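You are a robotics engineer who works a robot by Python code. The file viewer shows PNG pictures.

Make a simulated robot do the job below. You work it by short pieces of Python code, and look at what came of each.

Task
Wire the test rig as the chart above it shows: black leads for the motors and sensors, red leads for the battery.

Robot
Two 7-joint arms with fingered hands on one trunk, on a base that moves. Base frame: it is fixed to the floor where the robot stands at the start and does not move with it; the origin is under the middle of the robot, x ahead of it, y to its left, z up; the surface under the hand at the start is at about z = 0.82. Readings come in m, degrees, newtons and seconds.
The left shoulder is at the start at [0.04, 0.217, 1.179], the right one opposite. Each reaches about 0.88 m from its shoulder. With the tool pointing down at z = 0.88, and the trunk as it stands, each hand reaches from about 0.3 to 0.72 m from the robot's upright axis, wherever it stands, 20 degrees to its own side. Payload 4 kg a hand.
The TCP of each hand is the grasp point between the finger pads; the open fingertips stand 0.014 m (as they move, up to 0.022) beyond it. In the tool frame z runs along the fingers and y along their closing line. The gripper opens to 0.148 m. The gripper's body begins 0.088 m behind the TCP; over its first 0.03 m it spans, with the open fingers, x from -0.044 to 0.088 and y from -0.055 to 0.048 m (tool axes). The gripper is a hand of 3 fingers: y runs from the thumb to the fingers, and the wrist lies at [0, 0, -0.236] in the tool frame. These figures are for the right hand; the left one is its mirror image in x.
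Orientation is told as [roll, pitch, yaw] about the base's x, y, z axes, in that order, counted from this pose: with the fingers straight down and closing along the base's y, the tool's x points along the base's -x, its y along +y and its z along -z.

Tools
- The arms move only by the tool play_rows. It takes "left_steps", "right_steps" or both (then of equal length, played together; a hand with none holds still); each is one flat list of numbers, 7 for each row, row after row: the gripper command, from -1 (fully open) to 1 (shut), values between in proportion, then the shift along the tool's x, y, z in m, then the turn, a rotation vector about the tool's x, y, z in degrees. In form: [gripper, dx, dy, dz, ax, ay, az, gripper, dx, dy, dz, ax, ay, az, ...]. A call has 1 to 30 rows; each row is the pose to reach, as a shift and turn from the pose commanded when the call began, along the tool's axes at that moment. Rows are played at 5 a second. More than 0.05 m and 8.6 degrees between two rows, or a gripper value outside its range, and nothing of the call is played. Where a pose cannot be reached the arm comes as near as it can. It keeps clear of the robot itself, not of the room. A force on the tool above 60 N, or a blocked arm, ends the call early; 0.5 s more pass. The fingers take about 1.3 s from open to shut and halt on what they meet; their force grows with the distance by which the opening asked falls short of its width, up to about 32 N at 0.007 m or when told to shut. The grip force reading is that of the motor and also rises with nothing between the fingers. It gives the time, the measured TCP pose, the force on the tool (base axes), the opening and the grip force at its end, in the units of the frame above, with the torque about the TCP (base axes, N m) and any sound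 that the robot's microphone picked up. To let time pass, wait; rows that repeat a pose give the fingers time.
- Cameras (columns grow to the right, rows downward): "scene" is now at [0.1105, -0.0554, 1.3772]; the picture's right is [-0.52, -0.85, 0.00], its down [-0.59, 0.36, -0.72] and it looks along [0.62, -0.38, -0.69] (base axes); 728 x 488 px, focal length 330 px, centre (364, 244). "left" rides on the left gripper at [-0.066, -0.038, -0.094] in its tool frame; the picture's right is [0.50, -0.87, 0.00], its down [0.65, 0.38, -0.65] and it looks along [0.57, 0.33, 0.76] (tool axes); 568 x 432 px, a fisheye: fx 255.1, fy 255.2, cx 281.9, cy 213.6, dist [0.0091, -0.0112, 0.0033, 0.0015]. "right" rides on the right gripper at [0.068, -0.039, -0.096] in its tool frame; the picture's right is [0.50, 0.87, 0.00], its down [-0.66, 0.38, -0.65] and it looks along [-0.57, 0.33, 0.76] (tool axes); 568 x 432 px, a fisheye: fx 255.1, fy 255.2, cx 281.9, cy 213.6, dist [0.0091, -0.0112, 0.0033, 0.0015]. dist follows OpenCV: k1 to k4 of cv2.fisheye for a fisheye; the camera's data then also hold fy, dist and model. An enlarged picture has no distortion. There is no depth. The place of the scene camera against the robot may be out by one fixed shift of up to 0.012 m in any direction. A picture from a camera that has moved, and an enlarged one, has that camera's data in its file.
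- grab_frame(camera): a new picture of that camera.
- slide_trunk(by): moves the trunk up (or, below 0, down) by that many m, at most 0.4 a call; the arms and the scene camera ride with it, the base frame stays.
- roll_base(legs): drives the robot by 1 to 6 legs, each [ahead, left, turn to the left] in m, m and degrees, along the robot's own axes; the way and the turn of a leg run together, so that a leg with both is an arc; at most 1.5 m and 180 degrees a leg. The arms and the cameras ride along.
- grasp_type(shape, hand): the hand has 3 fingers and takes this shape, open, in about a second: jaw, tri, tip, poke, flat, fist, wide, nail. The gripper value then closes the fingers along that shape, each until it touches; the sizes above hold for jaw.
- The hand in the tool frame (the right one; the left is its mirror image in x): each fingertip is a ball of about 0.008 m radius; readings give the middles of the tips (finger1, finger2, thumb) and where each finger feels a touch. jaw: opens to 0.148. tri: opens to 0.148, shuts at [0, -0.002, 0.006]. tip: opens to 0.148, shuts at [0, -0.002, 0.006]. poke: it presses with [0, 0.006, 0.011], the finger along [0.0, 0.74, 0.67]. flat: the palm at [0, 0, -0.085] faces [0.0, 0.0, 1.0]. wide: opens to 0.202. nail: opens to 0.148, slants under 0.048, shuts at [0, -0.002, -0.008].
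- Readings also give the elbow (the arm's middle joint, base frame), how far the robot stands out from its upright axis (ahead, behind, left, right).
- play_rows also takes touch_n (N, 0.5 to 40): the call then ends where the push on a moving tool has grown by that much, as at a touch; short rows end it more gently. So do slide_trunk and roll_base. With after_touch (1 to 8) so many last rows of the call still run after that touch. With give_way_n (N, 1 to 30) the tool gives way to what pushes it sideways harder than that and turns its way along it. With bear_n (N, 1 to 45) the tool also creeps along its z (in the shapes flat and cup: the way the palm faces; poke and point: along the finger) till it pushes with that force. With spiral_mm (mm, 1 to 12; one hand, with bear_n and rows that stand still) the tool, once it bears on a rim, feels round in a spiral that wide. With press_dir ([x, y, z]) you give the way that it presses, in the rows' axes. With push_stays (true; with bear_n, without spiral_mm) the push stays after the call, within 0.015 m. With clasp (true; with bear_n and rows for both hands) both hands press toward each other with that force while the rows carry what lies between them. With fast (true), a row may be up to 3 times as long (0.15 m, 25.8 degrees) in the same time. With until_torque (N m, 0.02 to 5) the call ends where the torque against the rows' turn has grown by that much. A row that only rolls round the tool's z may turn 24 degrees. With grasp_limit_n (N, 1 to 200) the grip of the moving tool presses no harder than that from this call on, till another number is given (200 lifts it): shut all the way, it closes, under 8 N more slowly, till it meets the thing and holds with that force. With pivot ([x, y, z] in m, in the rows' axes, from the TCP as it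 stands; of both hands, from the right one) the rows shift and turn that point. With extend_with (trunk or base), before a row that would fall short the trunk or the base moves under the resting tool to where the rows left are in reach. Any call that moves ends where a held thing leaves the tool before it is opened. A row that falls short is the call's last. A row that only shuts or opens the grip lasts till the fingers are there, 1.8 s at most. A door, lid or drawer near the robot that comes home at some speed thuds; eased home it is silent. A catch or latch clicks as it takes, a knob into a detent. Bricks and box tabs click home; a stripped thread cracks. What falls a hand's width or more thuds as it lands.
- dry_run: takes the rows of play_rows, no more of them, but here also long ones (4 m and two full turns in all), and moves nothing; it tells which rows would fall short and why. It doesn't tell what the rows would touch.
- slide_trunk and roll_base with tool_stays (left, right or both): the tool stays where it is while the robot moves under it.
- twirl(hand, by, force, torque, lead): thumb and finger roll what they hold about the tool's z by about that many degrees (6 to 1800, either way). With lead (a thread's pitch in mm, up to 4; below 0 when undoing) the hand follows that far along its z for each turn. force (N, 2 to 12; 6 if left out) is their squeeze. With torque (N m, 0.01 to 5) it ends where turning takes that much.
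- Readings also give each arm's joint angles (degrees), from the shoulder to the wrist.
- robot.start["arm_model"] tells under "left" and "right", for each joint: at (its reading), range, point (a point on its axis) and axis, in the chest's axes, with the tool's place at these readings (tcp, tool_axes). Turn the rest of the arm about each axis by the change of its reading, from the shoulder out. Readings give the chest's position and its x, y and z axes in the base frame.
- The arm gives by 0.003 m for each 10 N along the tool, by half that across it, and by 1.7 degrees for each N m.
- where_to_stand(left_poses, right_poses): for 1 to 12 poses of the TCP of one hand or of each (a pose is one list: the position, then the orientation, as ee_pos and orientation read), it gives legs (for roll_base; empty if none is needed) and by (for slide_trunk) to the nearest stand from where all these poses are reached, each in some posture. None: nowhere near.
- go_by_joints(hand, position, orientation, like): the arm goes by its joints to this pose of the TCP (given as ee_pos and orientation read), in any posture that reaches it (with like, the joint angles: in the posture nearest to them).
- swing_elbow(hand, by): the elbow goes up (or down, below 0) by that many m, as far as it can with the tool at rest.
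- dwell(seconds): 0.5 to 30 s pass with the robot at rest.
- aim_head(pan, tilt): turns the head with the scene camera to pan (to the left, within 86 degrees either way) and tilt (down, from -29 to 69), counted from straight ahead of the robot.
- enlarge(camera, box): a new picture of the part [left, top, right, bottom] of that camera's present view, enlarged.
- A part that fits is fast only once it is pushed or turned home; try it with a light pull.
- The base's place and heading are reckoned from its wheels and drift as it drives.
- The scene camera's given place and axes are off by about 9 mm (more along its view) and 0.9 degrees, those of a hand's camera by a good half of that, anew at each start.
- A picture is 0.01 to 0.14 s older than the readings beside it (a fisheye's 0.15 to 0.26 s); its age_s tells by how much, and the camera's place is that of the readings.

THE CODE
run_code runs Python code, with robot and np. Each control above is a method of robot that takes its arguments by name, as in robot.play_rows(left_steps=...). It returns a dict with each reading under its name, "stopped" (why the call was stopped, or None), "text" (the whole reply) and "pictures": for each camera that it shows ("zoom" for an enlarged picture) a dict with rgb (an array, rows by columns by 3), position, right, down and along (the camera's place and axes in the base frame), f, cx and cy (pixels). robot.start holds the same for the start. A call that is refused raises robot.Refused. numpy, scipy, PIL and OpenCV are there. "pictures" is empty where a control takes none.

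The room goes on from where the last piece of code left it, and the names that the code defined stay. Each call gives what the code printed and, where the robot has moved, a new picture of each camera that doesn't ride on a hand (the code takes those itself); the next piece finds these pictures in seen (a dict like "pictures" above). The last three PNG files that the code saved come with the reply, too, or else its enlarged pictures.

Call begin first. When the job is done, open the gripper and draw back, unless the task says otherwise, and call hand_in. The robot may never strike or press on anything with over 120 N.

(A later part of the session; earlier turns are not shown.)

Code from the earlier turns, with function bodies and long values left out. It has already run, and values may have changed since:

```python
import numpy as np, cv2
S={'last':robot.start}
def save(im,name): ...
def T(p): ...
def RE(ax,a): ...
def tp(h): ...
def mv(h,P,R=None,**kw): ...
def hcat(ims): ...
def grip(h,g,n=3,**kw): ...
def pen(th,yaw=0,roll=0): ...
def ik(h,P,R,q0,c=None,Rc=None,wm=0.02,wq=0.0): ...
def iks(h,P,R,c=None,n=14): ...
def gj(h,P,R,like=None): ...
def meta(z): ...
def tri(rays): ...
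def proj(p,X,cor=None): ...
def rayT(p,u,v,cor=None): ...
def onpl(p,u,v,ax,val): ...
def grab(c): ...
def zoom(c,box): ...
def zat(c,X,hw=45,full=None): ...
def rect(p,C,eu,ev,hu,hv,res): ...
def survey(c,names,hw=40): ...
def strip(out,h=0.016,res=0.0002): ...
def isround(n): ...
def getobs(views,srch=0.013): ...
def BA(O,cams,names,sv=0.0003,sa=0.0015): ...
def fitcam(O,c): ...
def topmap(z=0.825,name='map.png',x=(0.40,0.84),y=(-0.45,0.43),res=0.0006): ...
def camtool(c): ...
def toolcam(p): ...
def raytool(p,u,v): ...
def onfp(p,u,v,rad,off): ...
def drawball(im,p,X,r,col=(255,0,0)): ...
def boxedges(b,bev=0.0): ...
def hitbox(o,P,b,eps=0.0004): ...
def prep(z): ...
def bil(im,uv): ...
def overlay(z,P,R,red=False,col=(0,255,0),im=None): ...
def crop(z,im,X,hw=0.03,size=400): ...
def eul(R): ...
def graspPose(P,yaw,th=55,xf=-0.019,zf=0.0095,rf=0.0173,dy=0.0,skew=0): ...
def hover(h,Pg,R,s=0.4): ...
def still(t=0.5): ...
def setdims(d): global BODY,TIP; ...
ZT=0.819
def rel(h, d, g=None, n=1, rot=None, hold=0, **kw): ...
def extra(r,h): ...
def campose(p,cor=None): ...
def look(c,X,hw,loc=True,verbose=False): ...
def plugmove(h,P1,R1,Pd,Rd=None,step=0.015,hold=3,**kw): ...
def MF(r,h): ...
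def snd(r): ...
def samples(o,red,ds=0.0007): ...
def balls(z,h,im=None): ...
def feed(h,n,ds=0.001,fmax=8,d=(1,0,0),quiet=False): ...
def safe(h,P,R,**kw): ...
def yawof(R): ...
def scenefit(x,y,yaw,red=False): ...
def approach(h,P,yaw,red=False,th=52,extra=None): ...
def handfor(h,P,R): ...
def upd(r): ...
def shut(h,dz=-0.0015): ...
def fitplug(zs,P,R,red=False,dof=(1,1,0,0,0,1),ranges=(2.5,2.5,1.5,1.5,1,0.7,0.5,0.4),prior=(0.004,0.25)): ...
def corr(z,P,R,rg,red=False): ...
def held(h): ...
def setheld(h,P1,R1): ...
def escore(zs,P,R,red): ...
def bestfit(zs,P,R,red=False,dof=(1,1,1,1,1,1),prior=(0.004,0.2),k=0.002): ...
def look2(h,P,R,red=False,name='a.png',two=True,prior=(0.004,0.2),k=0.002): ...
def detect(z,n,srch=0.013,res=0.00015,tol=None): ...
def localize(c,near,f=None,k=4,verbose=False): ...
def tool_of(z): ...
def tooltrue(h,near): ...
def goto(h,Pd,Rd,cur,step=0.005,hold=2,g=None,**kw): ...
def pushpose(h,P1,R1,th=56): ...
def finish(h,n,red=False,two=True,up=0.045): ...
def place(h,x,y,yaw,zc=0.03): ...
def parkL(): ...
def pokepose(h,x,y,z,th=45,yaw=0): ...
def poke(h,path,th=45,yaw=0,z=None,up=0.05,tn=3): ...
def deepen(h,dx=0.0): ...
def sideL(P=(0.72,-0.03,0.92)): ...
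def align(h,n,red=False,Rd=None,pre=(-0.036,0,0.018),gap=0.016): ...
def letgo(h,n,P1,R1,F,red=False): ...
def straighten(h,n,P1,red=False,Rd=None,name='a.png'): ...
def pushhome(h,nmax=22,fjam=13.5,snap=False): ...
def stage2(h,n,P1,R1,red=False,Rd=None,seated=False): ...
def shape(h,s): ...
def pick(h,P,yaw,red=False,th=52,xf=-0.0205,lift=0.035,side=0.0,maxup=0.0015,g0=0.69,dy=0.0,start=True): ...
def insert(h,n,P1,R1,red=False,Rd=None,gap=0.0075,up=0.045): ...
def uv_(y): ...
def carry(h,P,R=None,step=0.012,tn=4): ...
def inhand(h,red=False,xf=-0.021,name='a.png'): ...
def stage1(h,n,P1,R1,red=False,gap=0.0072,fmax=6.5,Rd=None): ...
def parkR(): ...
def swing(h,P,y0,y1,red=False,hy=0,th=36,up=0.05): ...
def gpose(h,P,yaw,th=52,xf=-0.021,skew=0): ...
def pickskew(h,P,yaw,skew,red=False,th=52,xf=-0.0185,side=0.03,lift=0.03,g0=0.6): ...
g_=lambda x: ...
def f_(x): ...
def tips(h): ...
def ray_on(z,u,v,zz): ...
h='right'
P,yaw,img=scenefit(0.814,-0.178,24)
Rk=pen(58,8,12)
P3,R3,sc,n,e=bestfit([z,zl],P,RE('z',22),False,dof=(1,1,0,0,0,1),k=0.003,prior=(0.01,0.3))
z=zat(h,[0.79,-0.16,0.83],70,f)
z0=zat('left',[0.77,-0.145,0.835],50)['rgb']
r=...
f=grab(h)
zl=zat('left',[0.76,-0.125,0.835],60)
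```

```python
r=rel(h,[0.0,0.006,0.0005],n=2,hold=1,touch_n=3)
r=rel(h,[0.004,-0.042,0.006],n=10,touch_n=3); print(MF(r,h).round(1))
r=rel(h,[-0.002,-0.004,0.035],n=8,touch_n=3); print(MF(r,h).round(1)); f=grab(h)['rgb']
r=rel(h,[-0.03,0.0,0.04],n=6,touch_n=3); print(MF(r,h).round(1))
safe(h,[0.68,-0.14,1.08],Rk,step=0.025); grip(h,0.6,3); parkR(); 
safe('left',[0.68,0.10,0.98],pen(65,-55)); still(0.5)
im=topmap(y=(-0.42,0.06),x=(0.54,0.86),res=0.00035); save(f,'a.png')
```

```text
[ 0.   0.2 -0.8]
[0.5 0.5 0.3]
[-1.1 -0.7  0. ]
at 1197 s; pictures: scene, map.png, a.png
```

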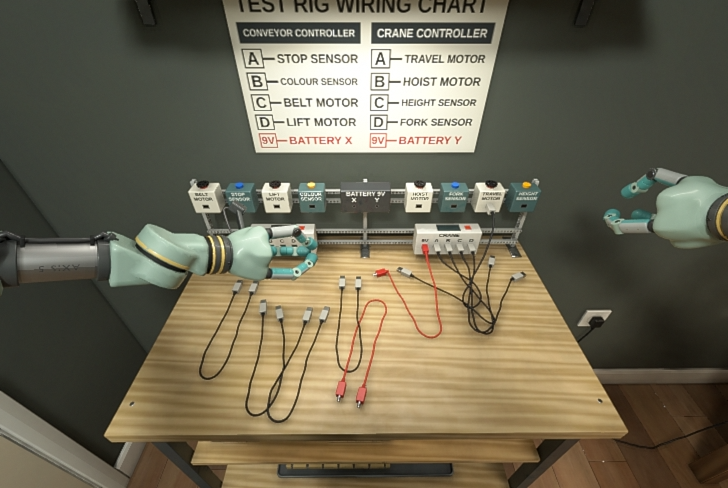

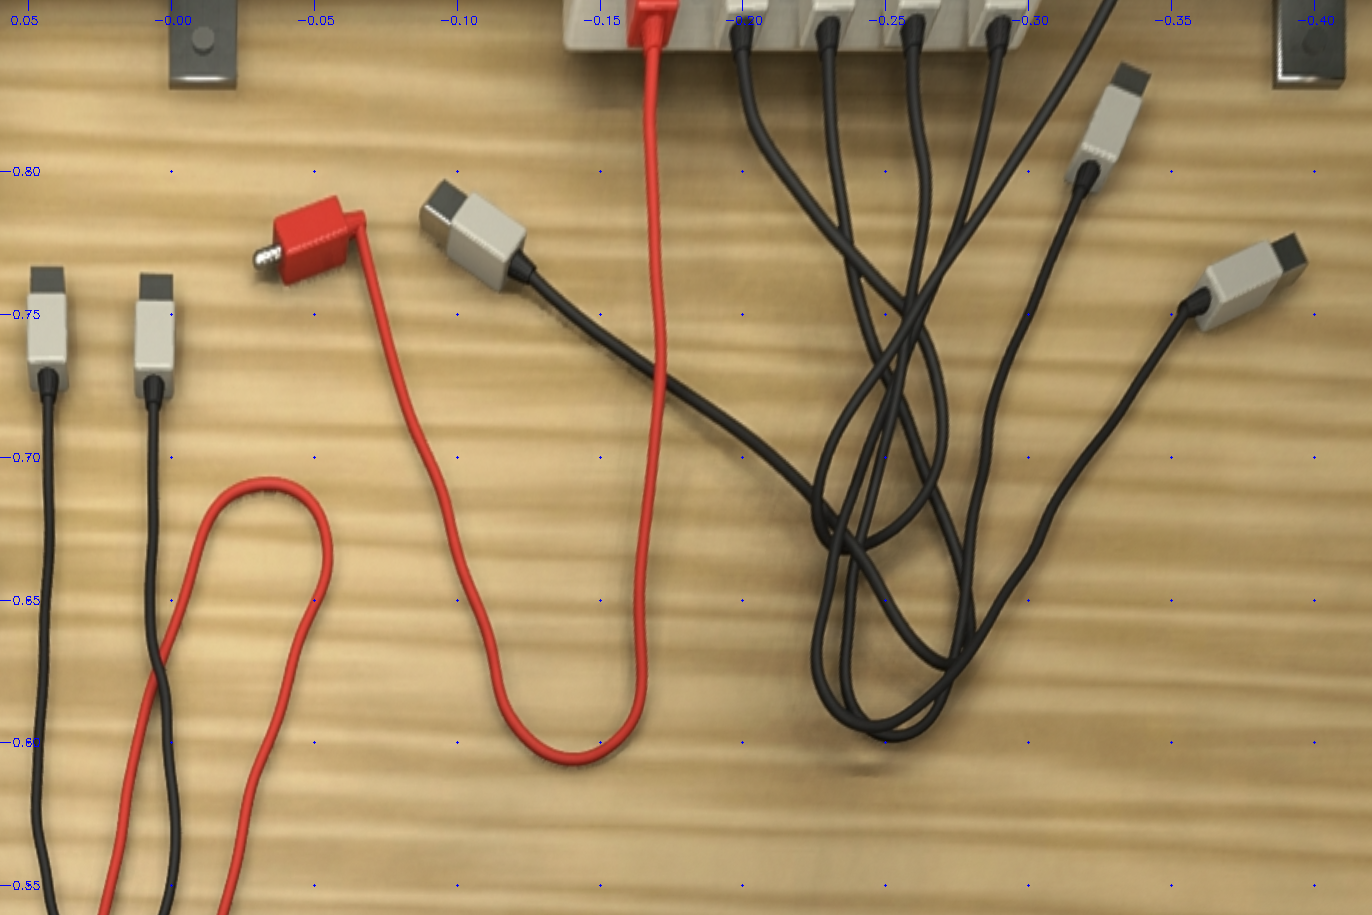

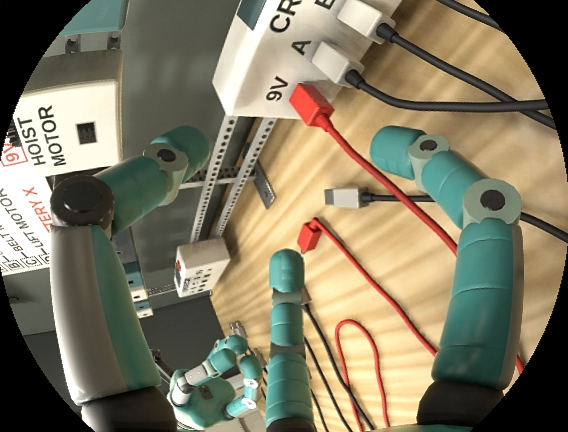

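```python
safe('left',[0.62,-0.02,0.98],pen(50,-50)); shape('left','poke')
r=poke('left',[(0.615,-0.138),(0.618,-0.175),(0.632,-0.212)],th=43,yaw=-50,z=ZT+0.0105,up=0.06)
f=grab('left')['rgb']
rel('left',[-0.002,0.008,0.002],n=2); rel('left',[0,0.01,0.09],n=6)
safe('left',[0.66,0.12,1.0],pen(60,-45)); shape('left','jaw'); grip('left',0.9,3)
im=topmap(y=(-0.42,0.06),x=(0.54,0.86),res=0.0004); save(f,'a.png')
```

```text
[ 0.5 -1.1  0.4]
at 1219 s; pictures: scene, map.png, a.png
```

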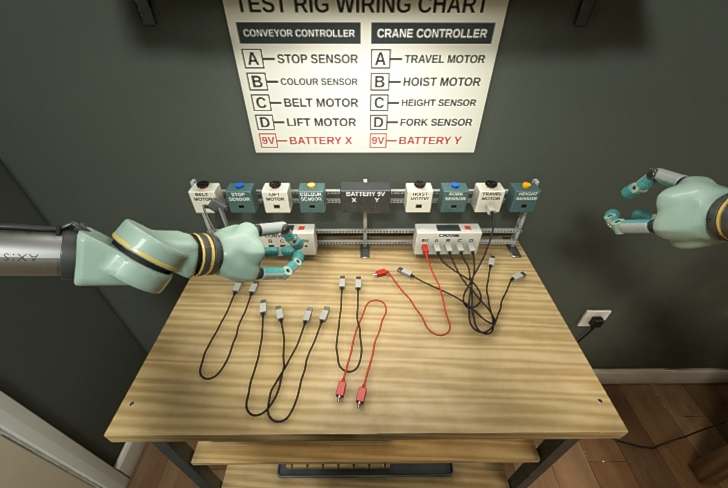

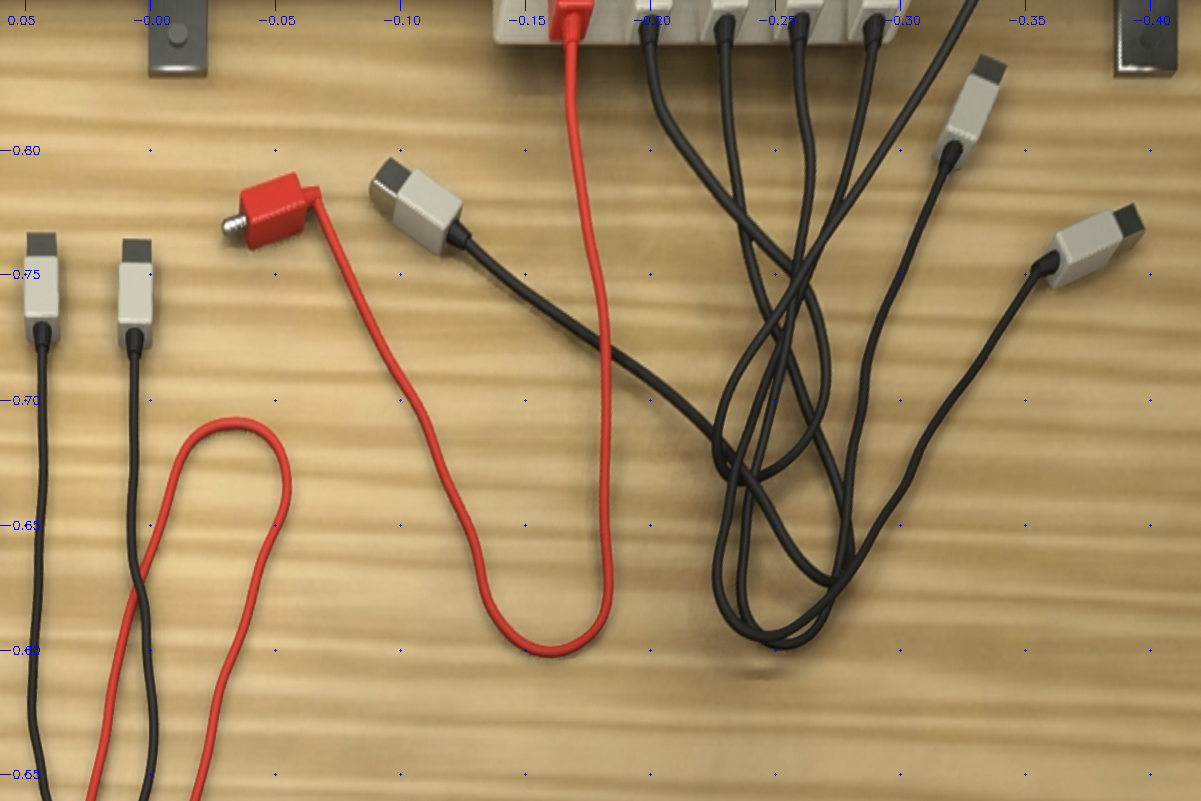

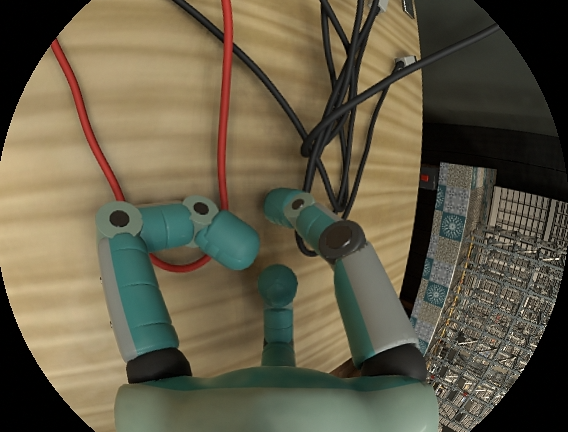

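```python
safe('left',[0.62,-0.04,0.98],pen(50,-50)); shape('left','poke')
def poke2(h,path,th=42,yaw=0,up=0.06,tn=3,ds=0.004):
    Pp,Rp=pokepose(h,*path[0],ZT+0.0075,th,yaw)
    safe(h,Pp+[0,0,up],Rp); mv(h,Pp+[0,0,0.018],Rp); still()
    cur=toolcam(grab(h)); r=goto(h,Pp-[0,0,0.003],Rp,cur,step=0.002,hold=0,touch_n=2); still()
    e=toolcam(grab(h))[0]-Pp; print('down',e.round(4),MF(S['last'],h).round(1))
    if e[2]>0.004: raise RuntimeError('high')
    rel(h,[0,0,0.0006+0.0002*max(0,MF(S['last'],h)[2])],hold=1)
    for a_,b_ in zip(path[:-1],path[1:]):
        d=np.r_[np.array(b_)-a_,0]; r=rel(h,d,n=int(np.ceil(np.linalg.norm(d)/ds)),touch_n=tn)
        if r['stopped']: break
    print(MF(r,h).round(1),(toolcam(grab(h))[0][2]-Pp[2]).round(4)); return r
r=poke2('left',[(0.625,-0.162),(0.628,-0.19),(0.638,-0.222)],th=42,yaw=-50)
f=grab('left')['rgb']
rel('left',[-0.002,0.008,0.002],n=2); rel('left',[0,0.01,0.09],n=6)
safe('left',[0.66,0.12,1.0],pen(60,-45)); shape('left','jaw'); grip('left',0.9,3)
im=topmap(y=(-0.42,0.06),x=(0.54,0.86),res=0.0004); save(f,'a.png')
```

```text
STOP stopped in row 11 (left hand): the force on the tool changed by as much as was asked; the commanded pose now lies on the row's line, as far along as the tool got
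down [ 0.0016 -0.0013 -0.0024] [-0.2  0.4  0.2]
STOP stopped in row 8 (left hand): the force on the tool changed by as much as was asked; the commanded pose now lies on the row's line, as far along as the tool got
[0.  0.  0.3] -0.0012
at 1244 s; pictures: scene, map.png, a.png
```

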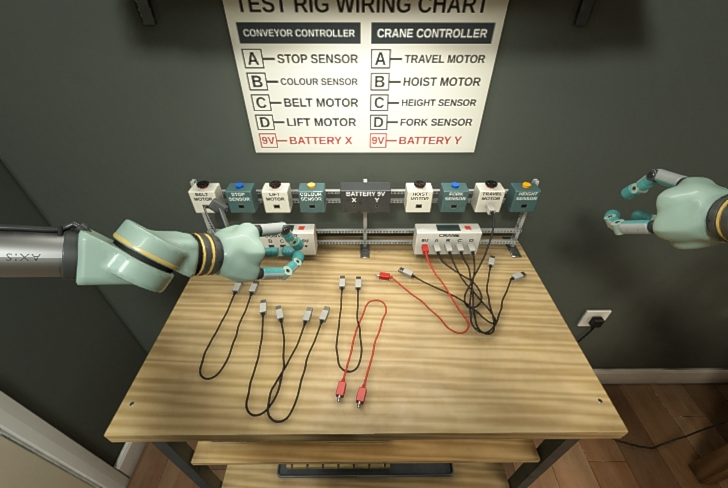

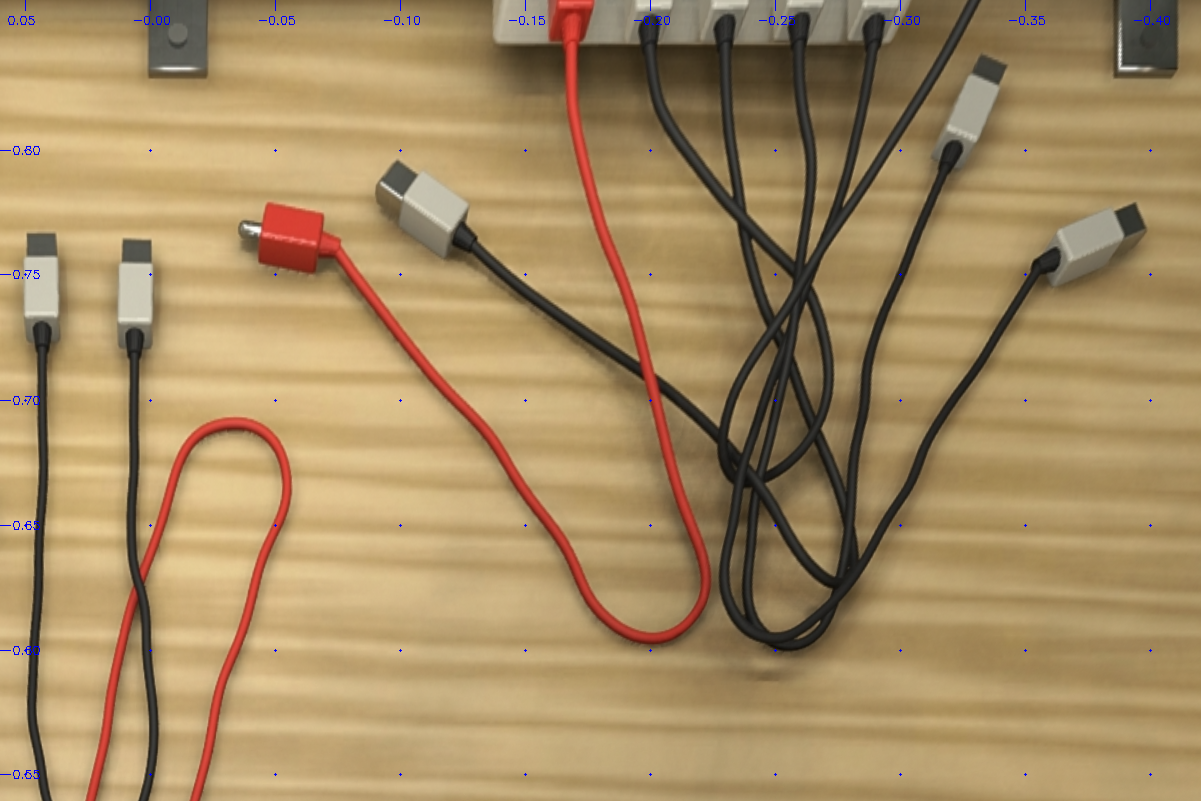

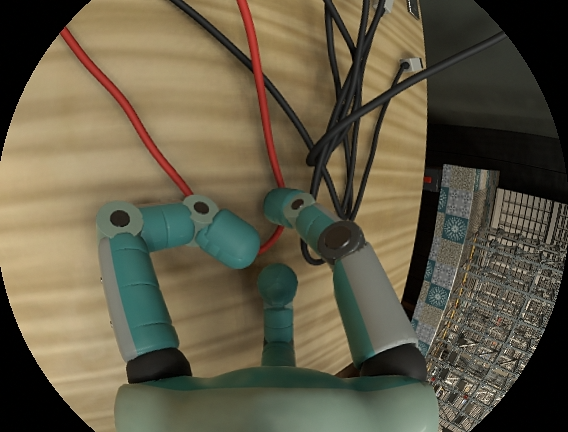

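```python
h='right'
P,yaw,img=scenefit(0.778,-0.103,46)
def skew1(h,P,yaw,hy,red=False,th=52,xf=-0.0195,side=0.025,g0=0.57,zc=0.019):
    Pg,Rg=gpose(h,P,yaw,th,xf,hy-yaw); sv=RE('z',hy)@np.array([0,side,0])
    safe(h,Pg+sv+[0,0,0.06],Rg,g=g0,step=0.025); still(0.5)
    cur=toolcam(grab(h)); r=goto(h,Pg+sv+[0,0,zc],Rg,cur,step=0.006,hold=0,touch_n=3)
    if r['stopped']: raise RuntimeError('touch')
    if side: r=rel(h,-sv,n=int(abs(side)/0.004)+1,touch_n=3)
    still(0.6)
    z=look(h,P-RE('z',yaw)[:,0]*0.008,62,loc=False)
    P1,R1,sc,n,e=bestfit([z],P,RE('z',yaw),red,dof=(1,1,0,0,0,1),k=0.003,prior=(0.01,0.3)); print('low',P1.round(4),eul(R1),round(sc,2),n,MF(S['last'],h).round(1))
    save(hcat([grab(h)['rgb'],overlay(z,P1,R1,red)]),'b.png')
    return P1,yawof(R1)
safe(h,[0.68,-0.10,1.08],pen(55,10)); safe(h,[0.73,-0.09,0.97],pen(52,14))
P,yaw=skew1(h,P,yaw,14)
sideL((0.70,0.06,0.91)); save(zat('left',[0.76,-0.12,0.835],55)['rgb'],'a.png'); print(tips(h).round(4))
```

```text
scene [ 0.7809 -0.1036  0.825 ] [ 0.   0.  53.3] 0.96 272
low [ 0.7815 -0.1034  0.825 ] [ 0.   0.  53.5] 0.99 181 [ 0.   0.1 -0.3]
[[ 0.7736 -0.1381  0.843 ]
 [ 0.7639 -0.0982  0.8428]
 [ 0.789  -0.1125  0.8707]]
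at 1257 s; pictures: scene, b.png, a.png
```

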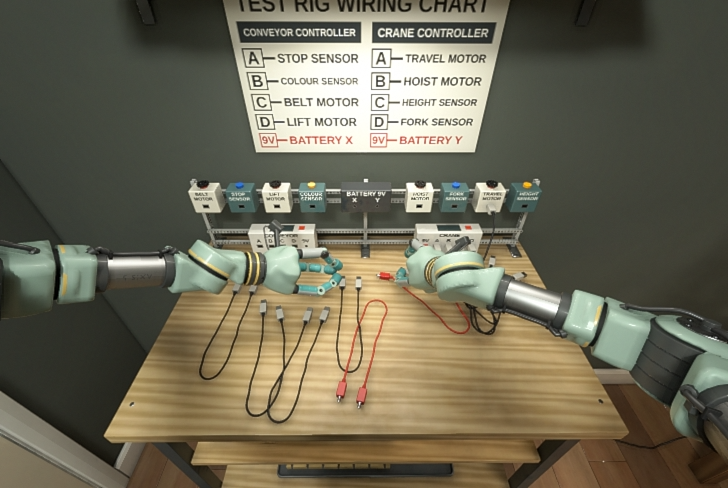

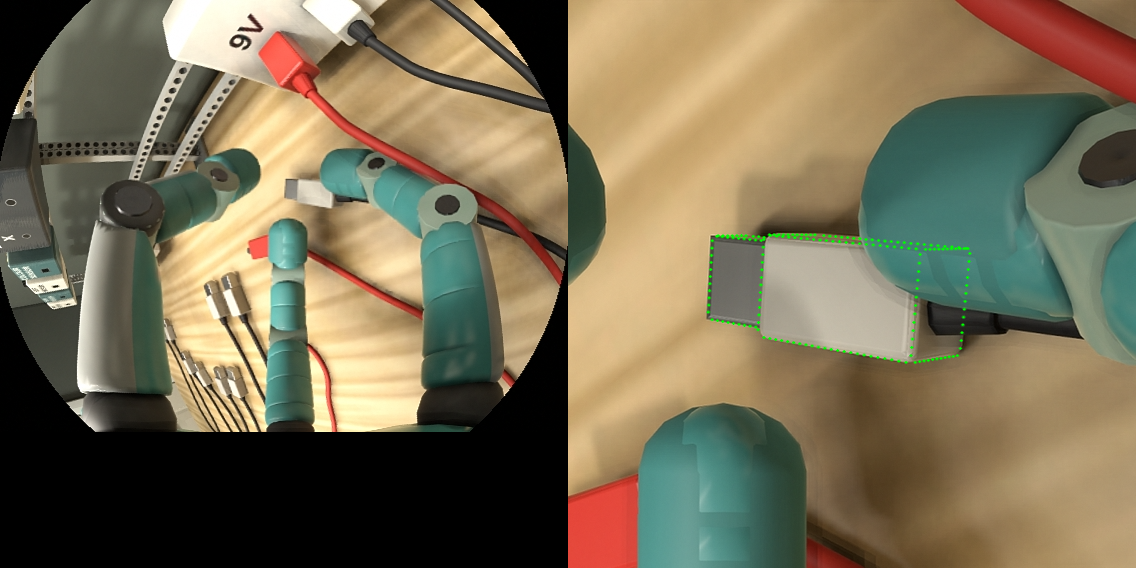

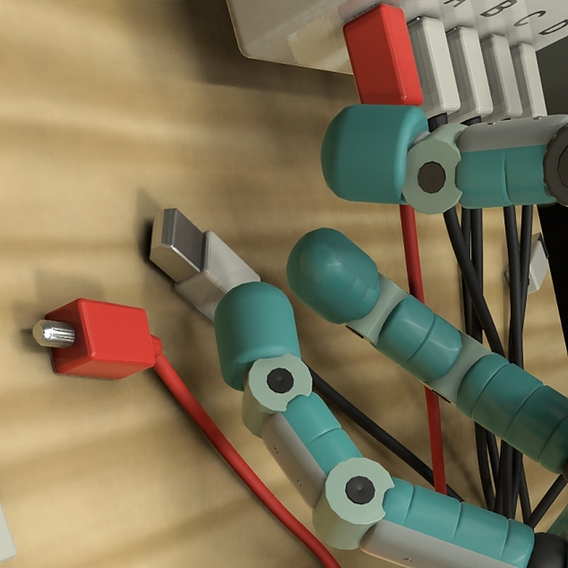

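```python
hy=21
Pg,Rg=gpose(h,P,yaw,52,-0.0195,hy-yaw); cur=toolcam(grab(h))
r=goto(h,Pg+[0,0,0.018],Rg,cur,step=0.002,hold=1,touch_n=3)
cur=toolcam(grab(h)); r=rel(h,[0,0,Pg[2]+0.001-cur[0][2]],n=8,touch_n=2.5); still()
print('down',(toolcam(grab(h))[0]-Pg).round(4),MF(S['last'],h).round(1)); z0=look(h,P-RE('z',yaw)[:,0]*0.008,62,loc=False)['rgb']
r=rel(h,[0,0,0.0005],g=0.67,hold=3); e=toolcam(grab(h))[0]-Pg
r=rel(h,[0,0,-e[2]-0.003],n=5,touch_n=2.5); still()
print('narrow',(toolcam(grab(h))[0]-Pg).round(4),MF(S['last'],h).round(1),S['last'].get('right_touch'))
z=look(h,P-RE('z',yaw)[:,0]*0.008,62,loc=False); zl=zat('left',[0.77,-0.115,0.83],35)
P1,R1,sc,n,e=bestfit([z,zl],P,RE('z',yaw-5),False,dof=(1,1,0,0,0,1),k=0.002,prior=(0.01,0.3)); print(P1.round(4),eul(R1),sc); print(tips(h).round(4))
save(hcat([z0,overlay(z,P1,R1),overlay(zl,P1,R1)]),'a.png')
```

```text
down [-0.0006 -0.0001  0.    ] [-0.9 -0.4  2.6]
narrow [-0.0003  0.0011  0.0005] [-0.6  0.1  3.7] [[0.0192, 0.0158, 0.0112], None, None]
[ 0.7807 -0.0992  0.825 ] [ 0.   0.  54.8] 0.8268292682926829
[[ 0.776  -0.1309  0.8265]
 [ 0.7623 -0.098   0.8263]
 [ 0.7867 -0.1091  0.8497]]
at 1264 s; pictures: scene, a.png
```

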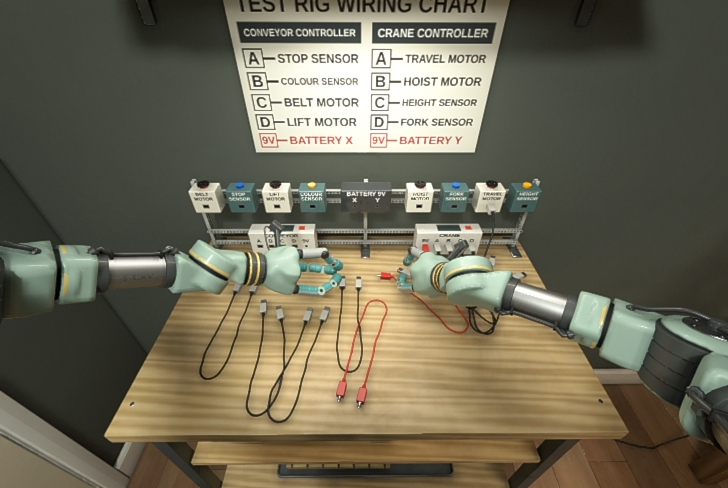

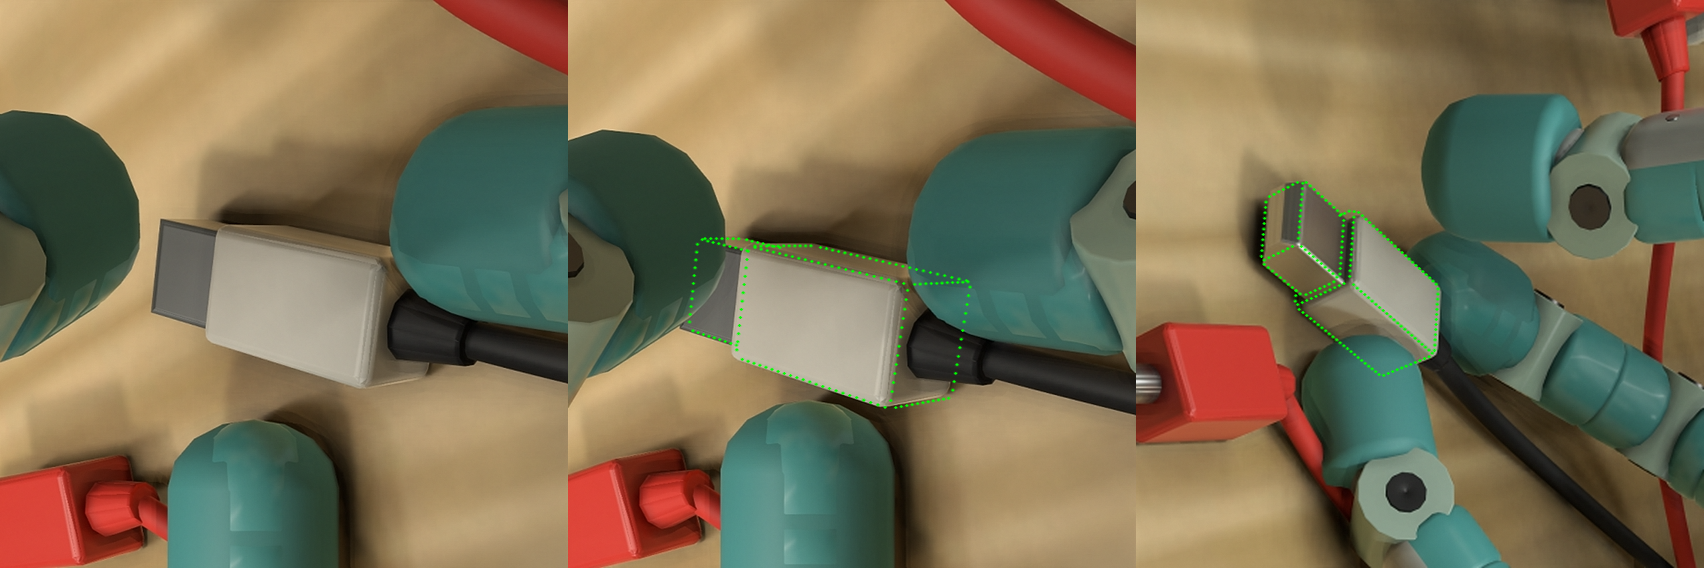

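```python
P,yaw=P1,yawof(R1); hy=33
r=rel(h,[0,0,0.0025],g=0.6,hold=3)
Pg,Rg=gpose(h,P,yaw,52,-0.0185,hy-yaw); cur=toolcam(grab(h)); print((Pg-cur[0]).round(4))
d=Pg+[0,0,0.003]-cur[0]
r=rel(h,d,n=8,rot=[0,0,12],hold=1,touch_n=3); still()
z=look(h,P-RE('z',yaw)[:,0]*0.008,62,loc=False); zl=zat('left',[0.77,-0.115,0.83],35)
P1,R1,sc,n,e=bestfit([z,zl],P,RE('z',yaw),False,dof=(1,1,0,0,0,1),k=0.002,prior=(0.01,0.3)); print(P1.round(4),eul(R1),sc,MF(S['last'],h).round(1)); print(((tips(h)-P1)@R1).round(4))
save(hcat([grab(h)['rgb'],overlay(z,P1,R1),overlay(zl,P1,R1)]),'a.png')
```

```text
[ 0.002   0.002  -0.0023]
[ 0.7779 -0.1012  0.825 ] [ 0.   0.  60.7] 0.7414187643020596 [-0.7  0.2  0.8]
[[-0.0243 -0.0183  0.0013]
 [-0.0059  0.0166  0.0015]
 [ 0.0041 -0.0108  0.0296]]
at 1268 s; pictures: scene, a.png
```

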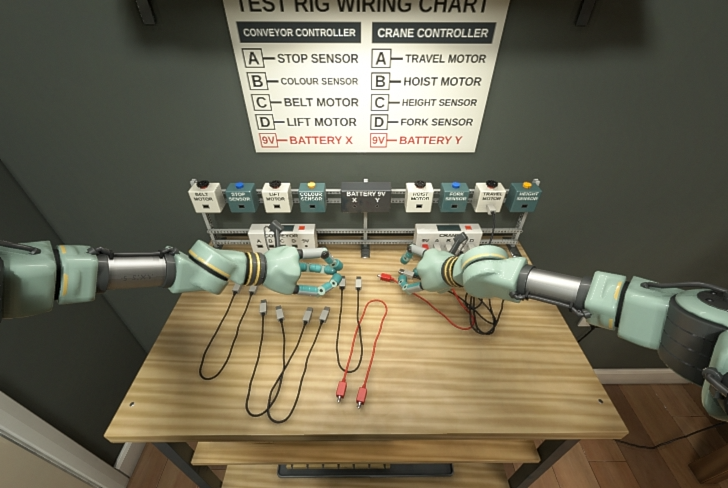

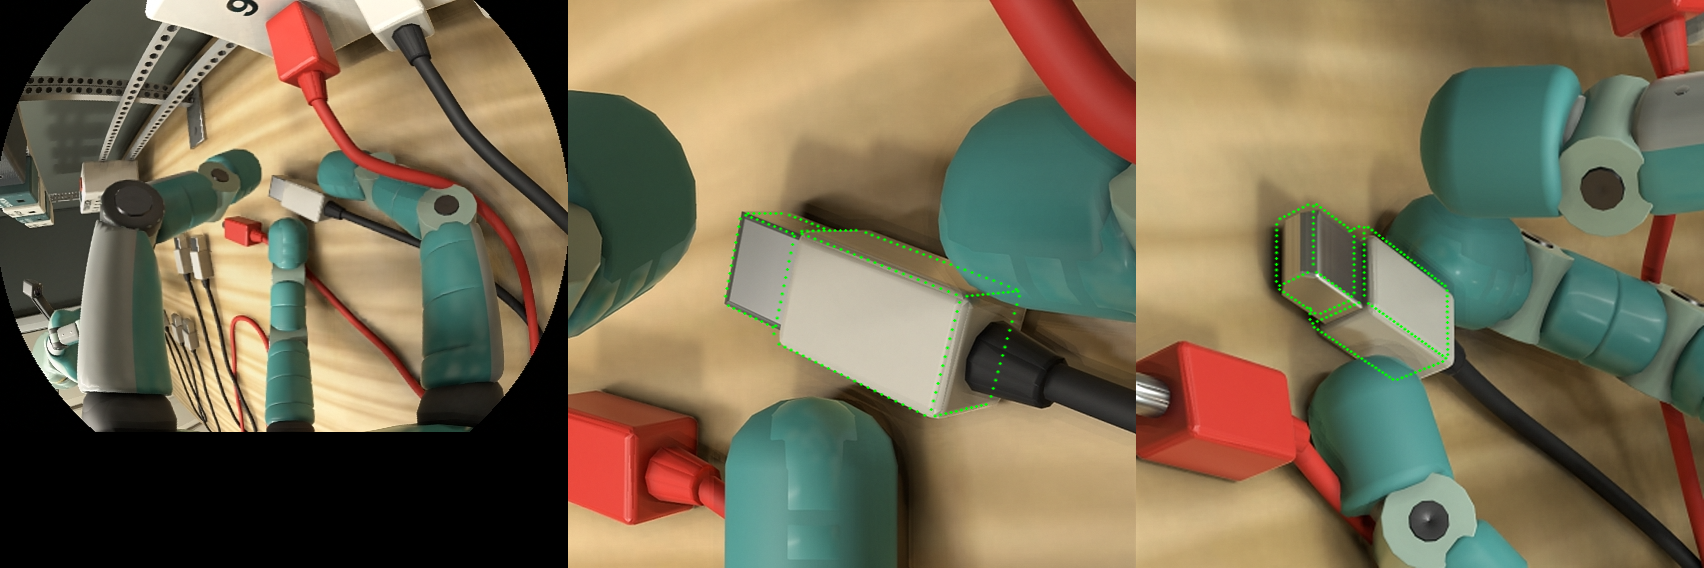

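```python
P,yaw=P1,yawof(R1)
r=rel(h,np.r_[0.001*uv_(yaw),0],g=0.7,hold=3)
e=toolcam(grab(h))[0][2]-Pg[2]; print('ez',round(e,4))
r=rel(h,[0,0,-e-0.002],n=4,touch_n=2.5); still()
r=rel(h,[0,0,0],g=0.79,hold=4); z0=look(h,P-RE('z',yaw)[:,0]*0.008,62,loc=False)['rgb']; print(r['right_width'],r['right_finger_force'],MF(r,h).round(1))
r=rel(h,[0,0,-0.003],n=4,touch_n=2); still(); print('ez',round(toolcam(grab(h))[0][2]-Pg[2],4))
z=look(h,P-RE('z',yaw)[:,0]*0.008,62,loc=False); zl=zat('left',[0.77,-0.115,0.83],35)
c=[bestfit([z,zl],P+np.r_[0.003*uv_(yaw-90),0]*k,RE('z',yaw-12*k),False,dof=(1,1,0,0,0,1),k=0.002,prior=(0.01,0.3)) for k in (0,1,2)]
P1,R1,sc,n,e=max(c,key=lambda a:a[4]); print(P1.round(4),eul(R1),sc); print(((tips(h)-P1)@R1).round(4))
save(hcat([z0,overlay(z,P1,R1),overlay(zl,P1,R1)]),'a.png')
```

```text
ez 0.0015
STOP stopped in row 4 (right hand): the force on the tool changed by as much as was asked; the commanded pose now lies on the row's line, as far along as the tool got
STOP stopped in row 5 (right hand): the held thing left the tool; the commanded pose is now the measured one
0.0166 0.0 [-0.1  0.1  0.2]
STOP stopped in row 4 (right hand): the force on the tool changed by as much as was asked; the commanded pose now lies on the row's line, as far along as the tool got
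ez -0.0022
[ 0.7773 -0.1021  0.825 ] [ 0.   0.  43.2] 0.8176470588235294
[[-0.0128 -0.0161  0.0003]
 [-0.0078  0.0119  0.0012]
 [ 0.0047 -0.0048  0.0189]]
at 1277 s; pictures: scene, a.png
```

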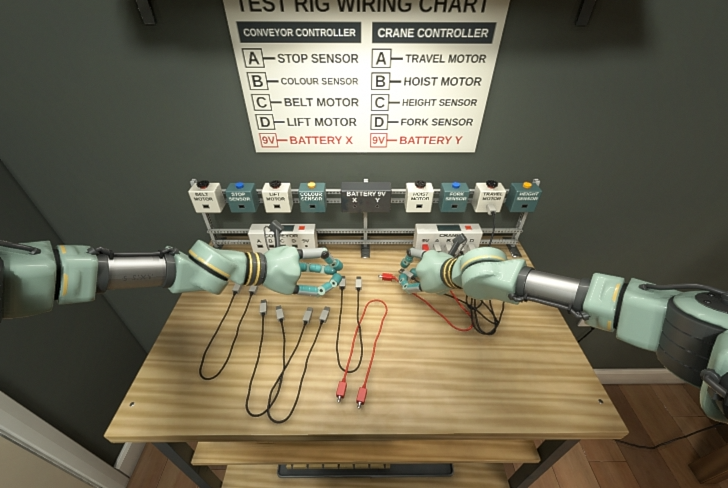

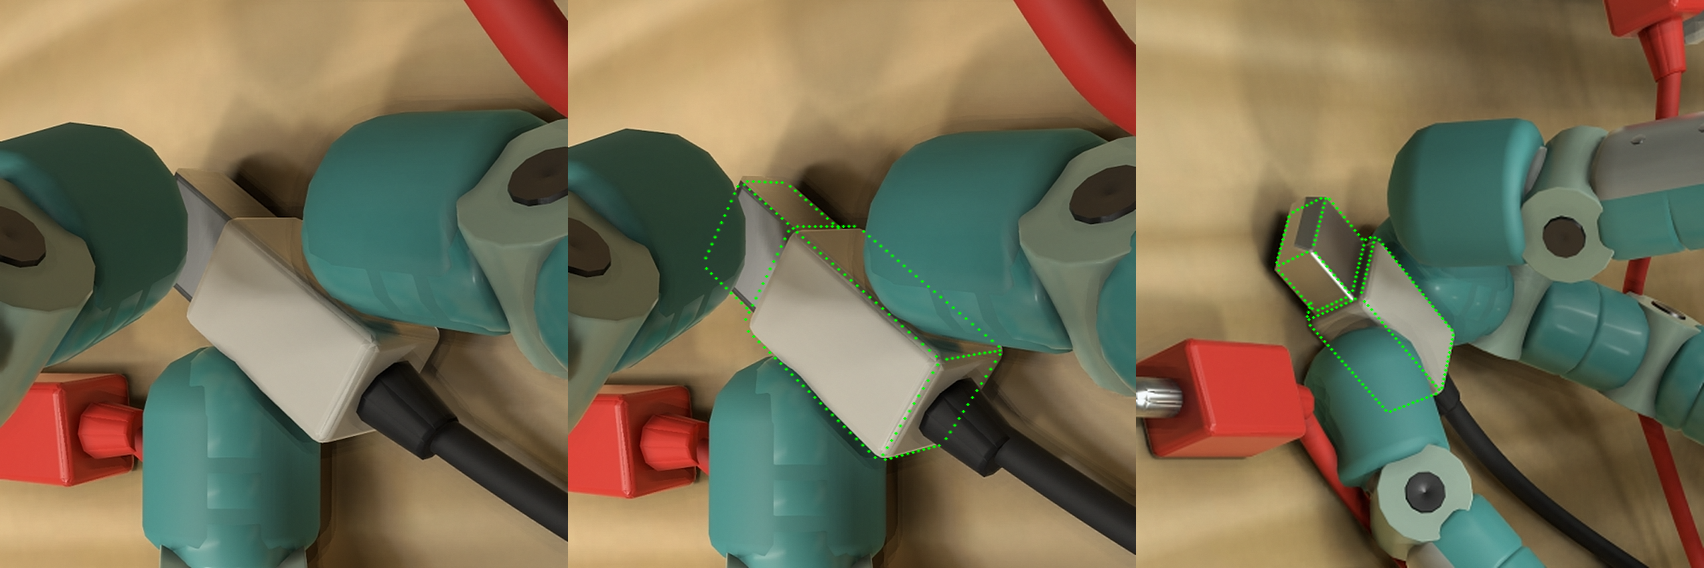

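```python
P,yaw=P1,yawof(R1)
r=rel(h,[0,0,0.0018],g=0.745,hold=3)
r=rel(h,np.r_[-0.0052*uv_(yaw-3)+0.001*uv_(yaw+90),0],n=3,hold=2)
z=look(h,P-RE('z',yaw)[:,0]*0.008,62,loc=False); zl=zat('left',[0.77,-0.115,0.83],35)
P1,R1,sc,n,e=bestfit([z,zl],P,RE('z',yaw),False,dof=(1,1,0,0,0,1),k=0.002,prior=(0.01,0.3)); print(P1.round(4),eul(R1),sc); tt=(tips(h)-P1)@R1; print(tt.round(4))
save(hcat([overlay(z,P1,R1),overlay(zl,P1,R1)]),'b.png')
if -0.019<tt[:2,0].mean()<-0.0135:
    r=rel(h,[0,0,0],g=0.79,hold=3)
    r=rel(h,[0,0,-0.004],n=5,touch_n=2); still(); print('ez',round(toolcam(grab(h))[0][2]-Pg[2],4))
    r=rel(h,[0,0,-0.0003],g=1,n=1,hold=6,grasp_limit_n=20); print('shut',r[h+'_width'],r[h+'_finger_force'],MF(r,h).round(1),r.get(h+'_touch'))
    if r[h+'_width']>0.004:
        r=rel(h,[0,0,0.012],n=3); r=rel(h,[-0.008,0.02,0.004],n=5,hold=2,touch_n=4); print(r[h+'_width'],MF(r,h).round(1))
        inhand(h,False)
```

```text
[ 0.7743 -0.103   0.825 ] [ 0.   0.  45.7] 0.8928571428571429
[[-0.0163 -0.0169  0.0007]
 [-0.0099  0.0116  0.001 ]
 [ 0.0025 -0.0064  0.0208]]
at 1280 s; pictures: scene, b.png
```

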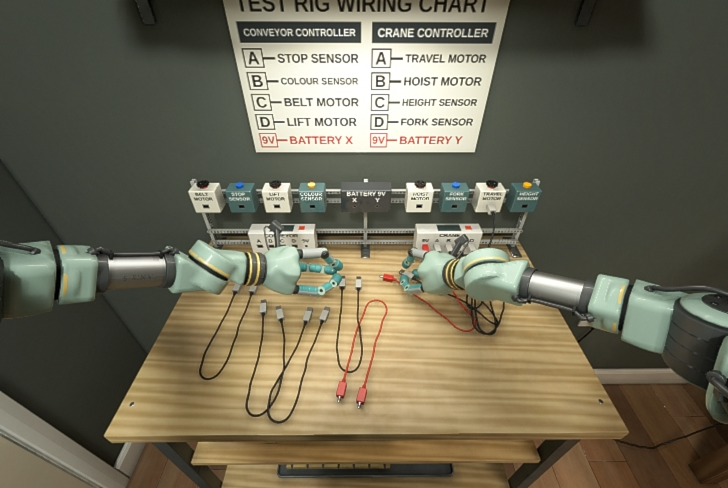

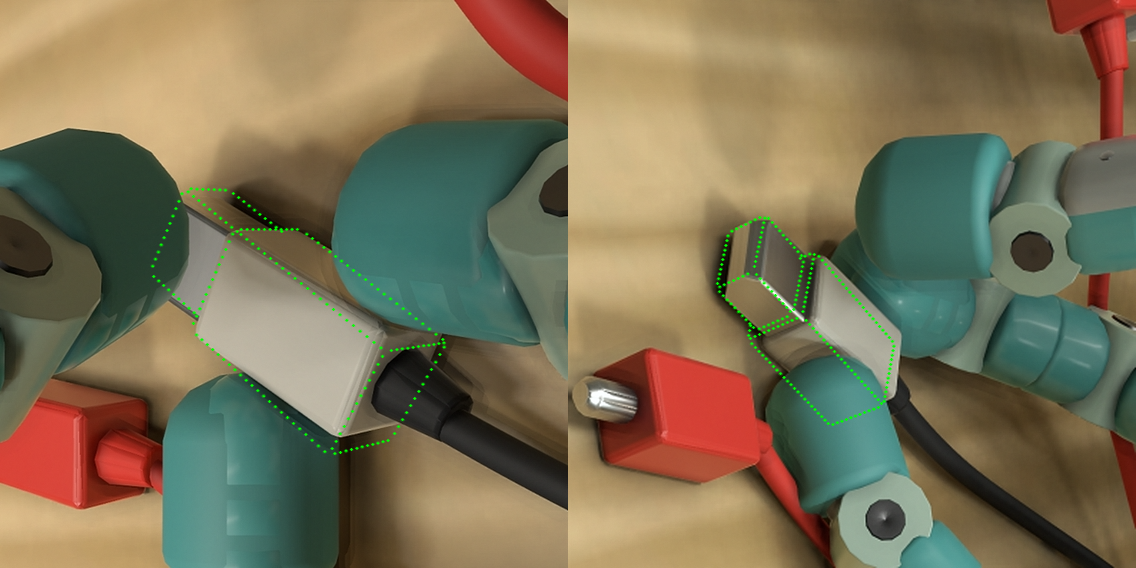

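```python
r=rel(h,np.r_[-0.0035*uv_(48)+0.0005*uv_(138),0],n=3,hold=2)
r=rel(h,[0,0,0],g=0.79,hold=3)
r=rel(h,[0,0,-0.004],n=5,touch_n=2); still(); print('ez',round(toolcam(grab(h))[0][2]-Pg[2],4))
r=rel(h,[0,0,-0.0003],g=1,n=1,hold=6,grasp_limit_n=20); print('shut',r[h+'_width'],r[h+'_finger_force'],MF(r,h).round(1),r.get(h+'_touch'))
if r[h+'_width']>0.004:
    r=rel(h,[0,0,0.012],n=3); r=rel(h,[-0.008,0.02,0.004],n=5,hold=2,touch_n=4); print(r[h+'_width'],MF(r,h).round(1))
inhand(h,False)
save(zat('left',tp(h)[0],45)['rgb'],'b.png')
```

```text
STOP stopped in row 5 (right hand): the force on the tool changed by as much as was asked; the commanded pose now lies on the row's line, as far along as the tool got
ez -0.0024
shut 0.0041 19.9 [-0.   0.4  1.8] [[0.0059, 0.0058, 0.0042], [-0.0081, 0.0051, 0.0053], [0.0005, 0.0025, 0.0071]]
0.0042 [ 0.2 -0.3 -0.2]
inhand [ 0.0199 -0.0016 -0.0139] [0.9 2.6 1.7] 0.91 66
at 1290 s; pictures: scene, a.png, b.png
```

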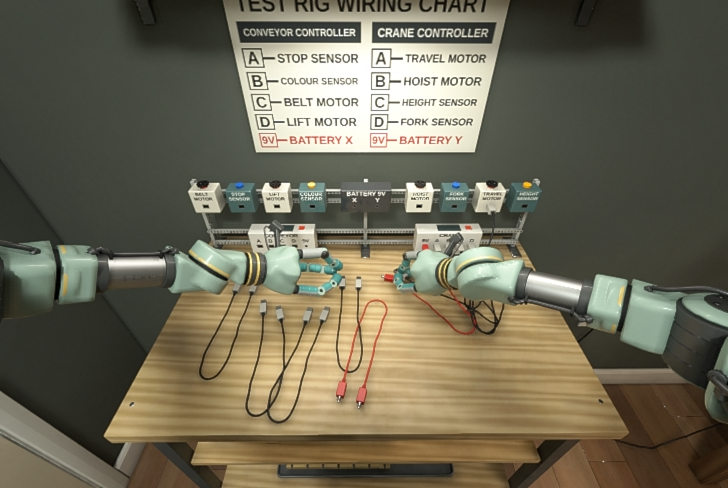

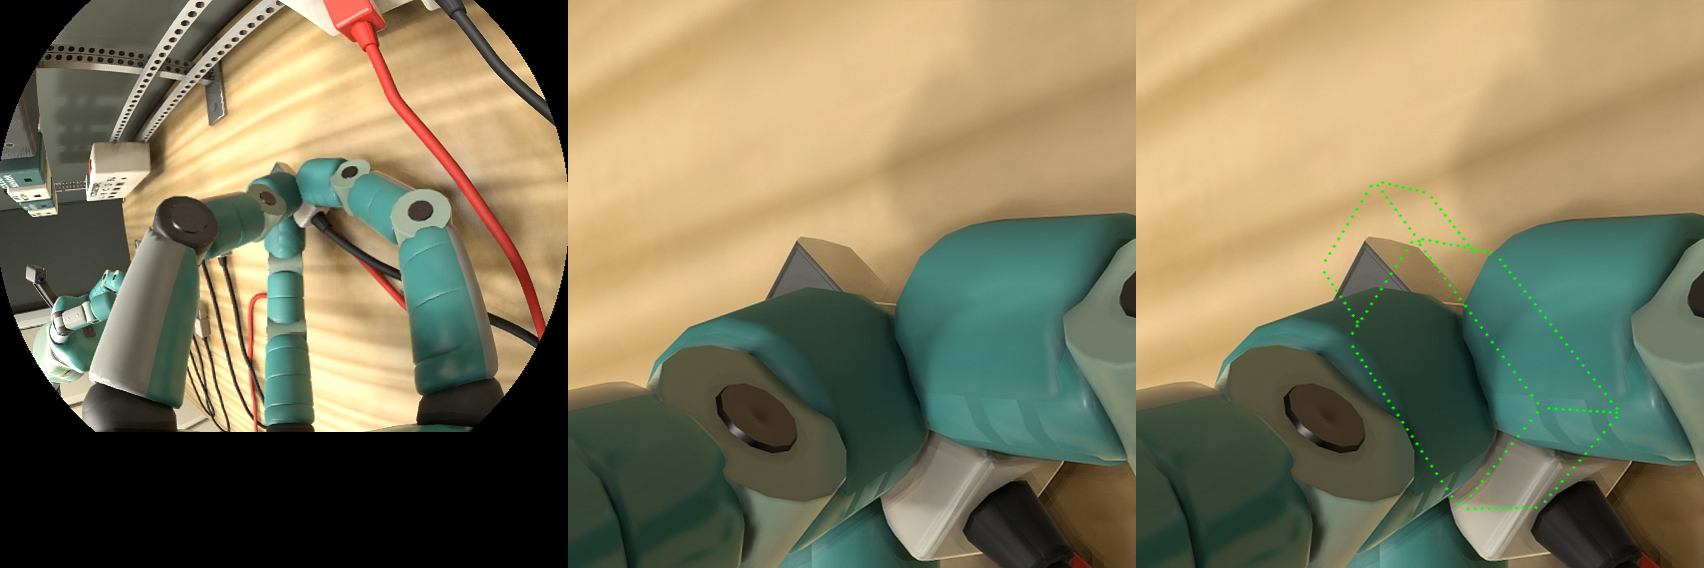

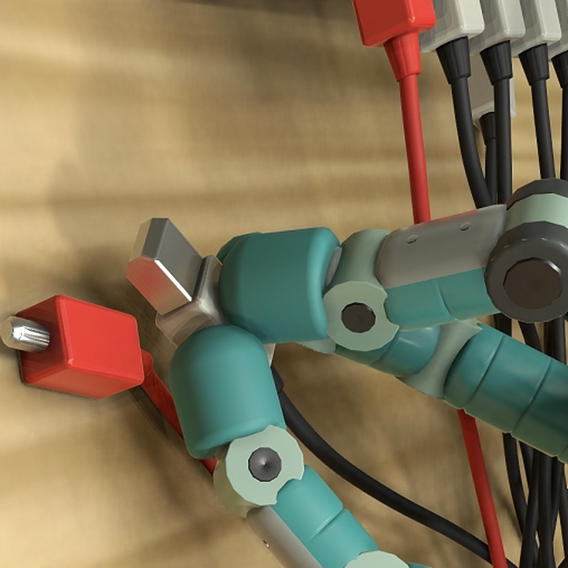

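```python
P0,R0=held(h)
zs=[look(h,P0,55,loc=False),zat('left',P0,35)]
c=[bestfit(zs,P0-R0[:,0]*k,R0@RE('z',a_),False,prior=(0.004,0.2),k=0.002) for k in (0.003,0.006) for a_ in (0,6)]
P1,R1,sc,n,e=max(c,key=lambda a:a[4]); S['zs']=zs; setheld(h,P1,R1); print(sc,n,e)
save(hcat([overlay(z,P1,R1) for z in zs]),'a.png')
```

```text
inhand [ 0.0145  0.002  -0.0134] [ 0.9 -0.5  5.7]
0.9453125 256 4.696564
at 1290 s; pictures: a.png
```

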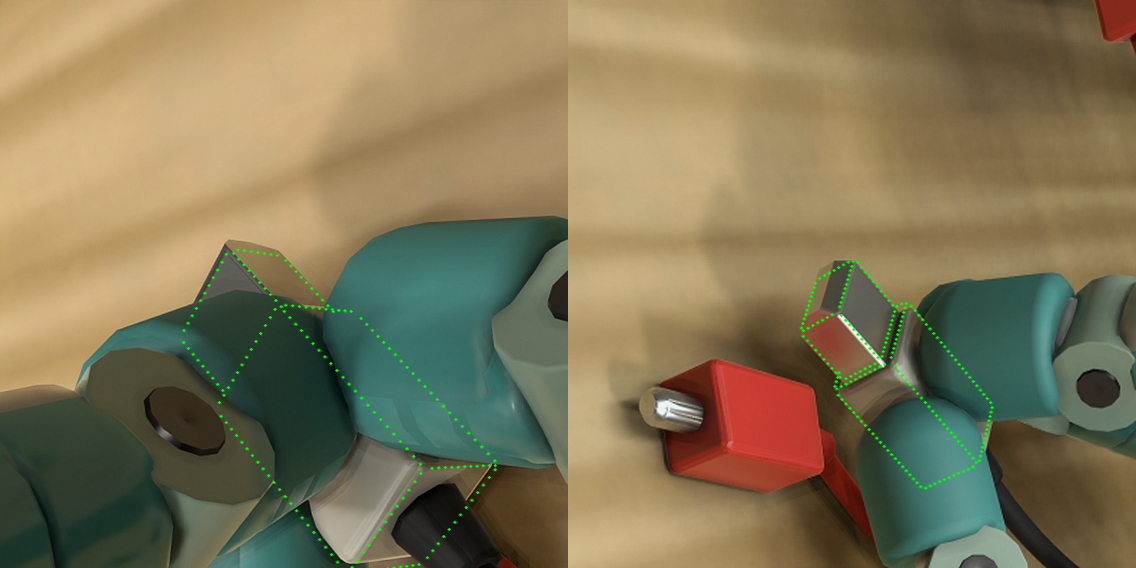

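```python
print(((tips(h)-P1)@R1).round(4))
safe('left',[0.70,0.09,0.98],pen(65,-60))
carry(h,[0.735,-0.075,0.89],pen(54,22),step=0.008,tn=3)
s1=grab('scene'); a1=zat('scene',[0.70,-0.19,0.87],75,s1)['rgb']
carry(h,[0.735,-0.09,0.95],pen(55,8),step=0.008,tn=3)
still(0.6); print(MF(S['last'],h).round(2))
f=grab(h); zl=zat('left',[0.70,-0.17,0.88],90)
save(hcat([f['rgb'],zl['rgb'],a1]),'a.png')
```

```text
[[-0.012  -0.0135  0.0034]
 [-0.009   0.0098  0.0031]
 [-0.0079 -0.0022  0.0099]]
Traceback (most recent call last):
  File "code137", line 2, in <module>
    safe('left',[0.70,0.09,0.98],pen(65,-60))
    ~~~~^^^^^^^^^^^^^^^^^^^^^^^^^^^^^^^^^^^^^
  File "code43", line 7, in safe
    if 'every row' not in d: raise RuntimeError(d)
                             ^^^^^^^^^^^^^^^^^^^^^
RuntimeError: left hand would fall short: row 5, 6, 7, 8, 9, 10, 11, 12, 13, 14, 15, 16, 17, 18, 19, 20, 21, 22, 23 (row 5: the arm is stretched; short by 0.004 m and 8.0 degrees; no clear posture reaches the last pose from here; it does with the base 0.212 m ahead and -0.212 to the left and the trunk moved by -0.3; with extend_with the robot looks for a place from which the rows are in reach)
left fingertips at the last pose, as now bent (base frame): [[0.689, -0.261, 0.934], [0.705, -0.252, 0.926], [0.707, -0.261, 0.944]]
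at 1290 s; pictures: scene
```

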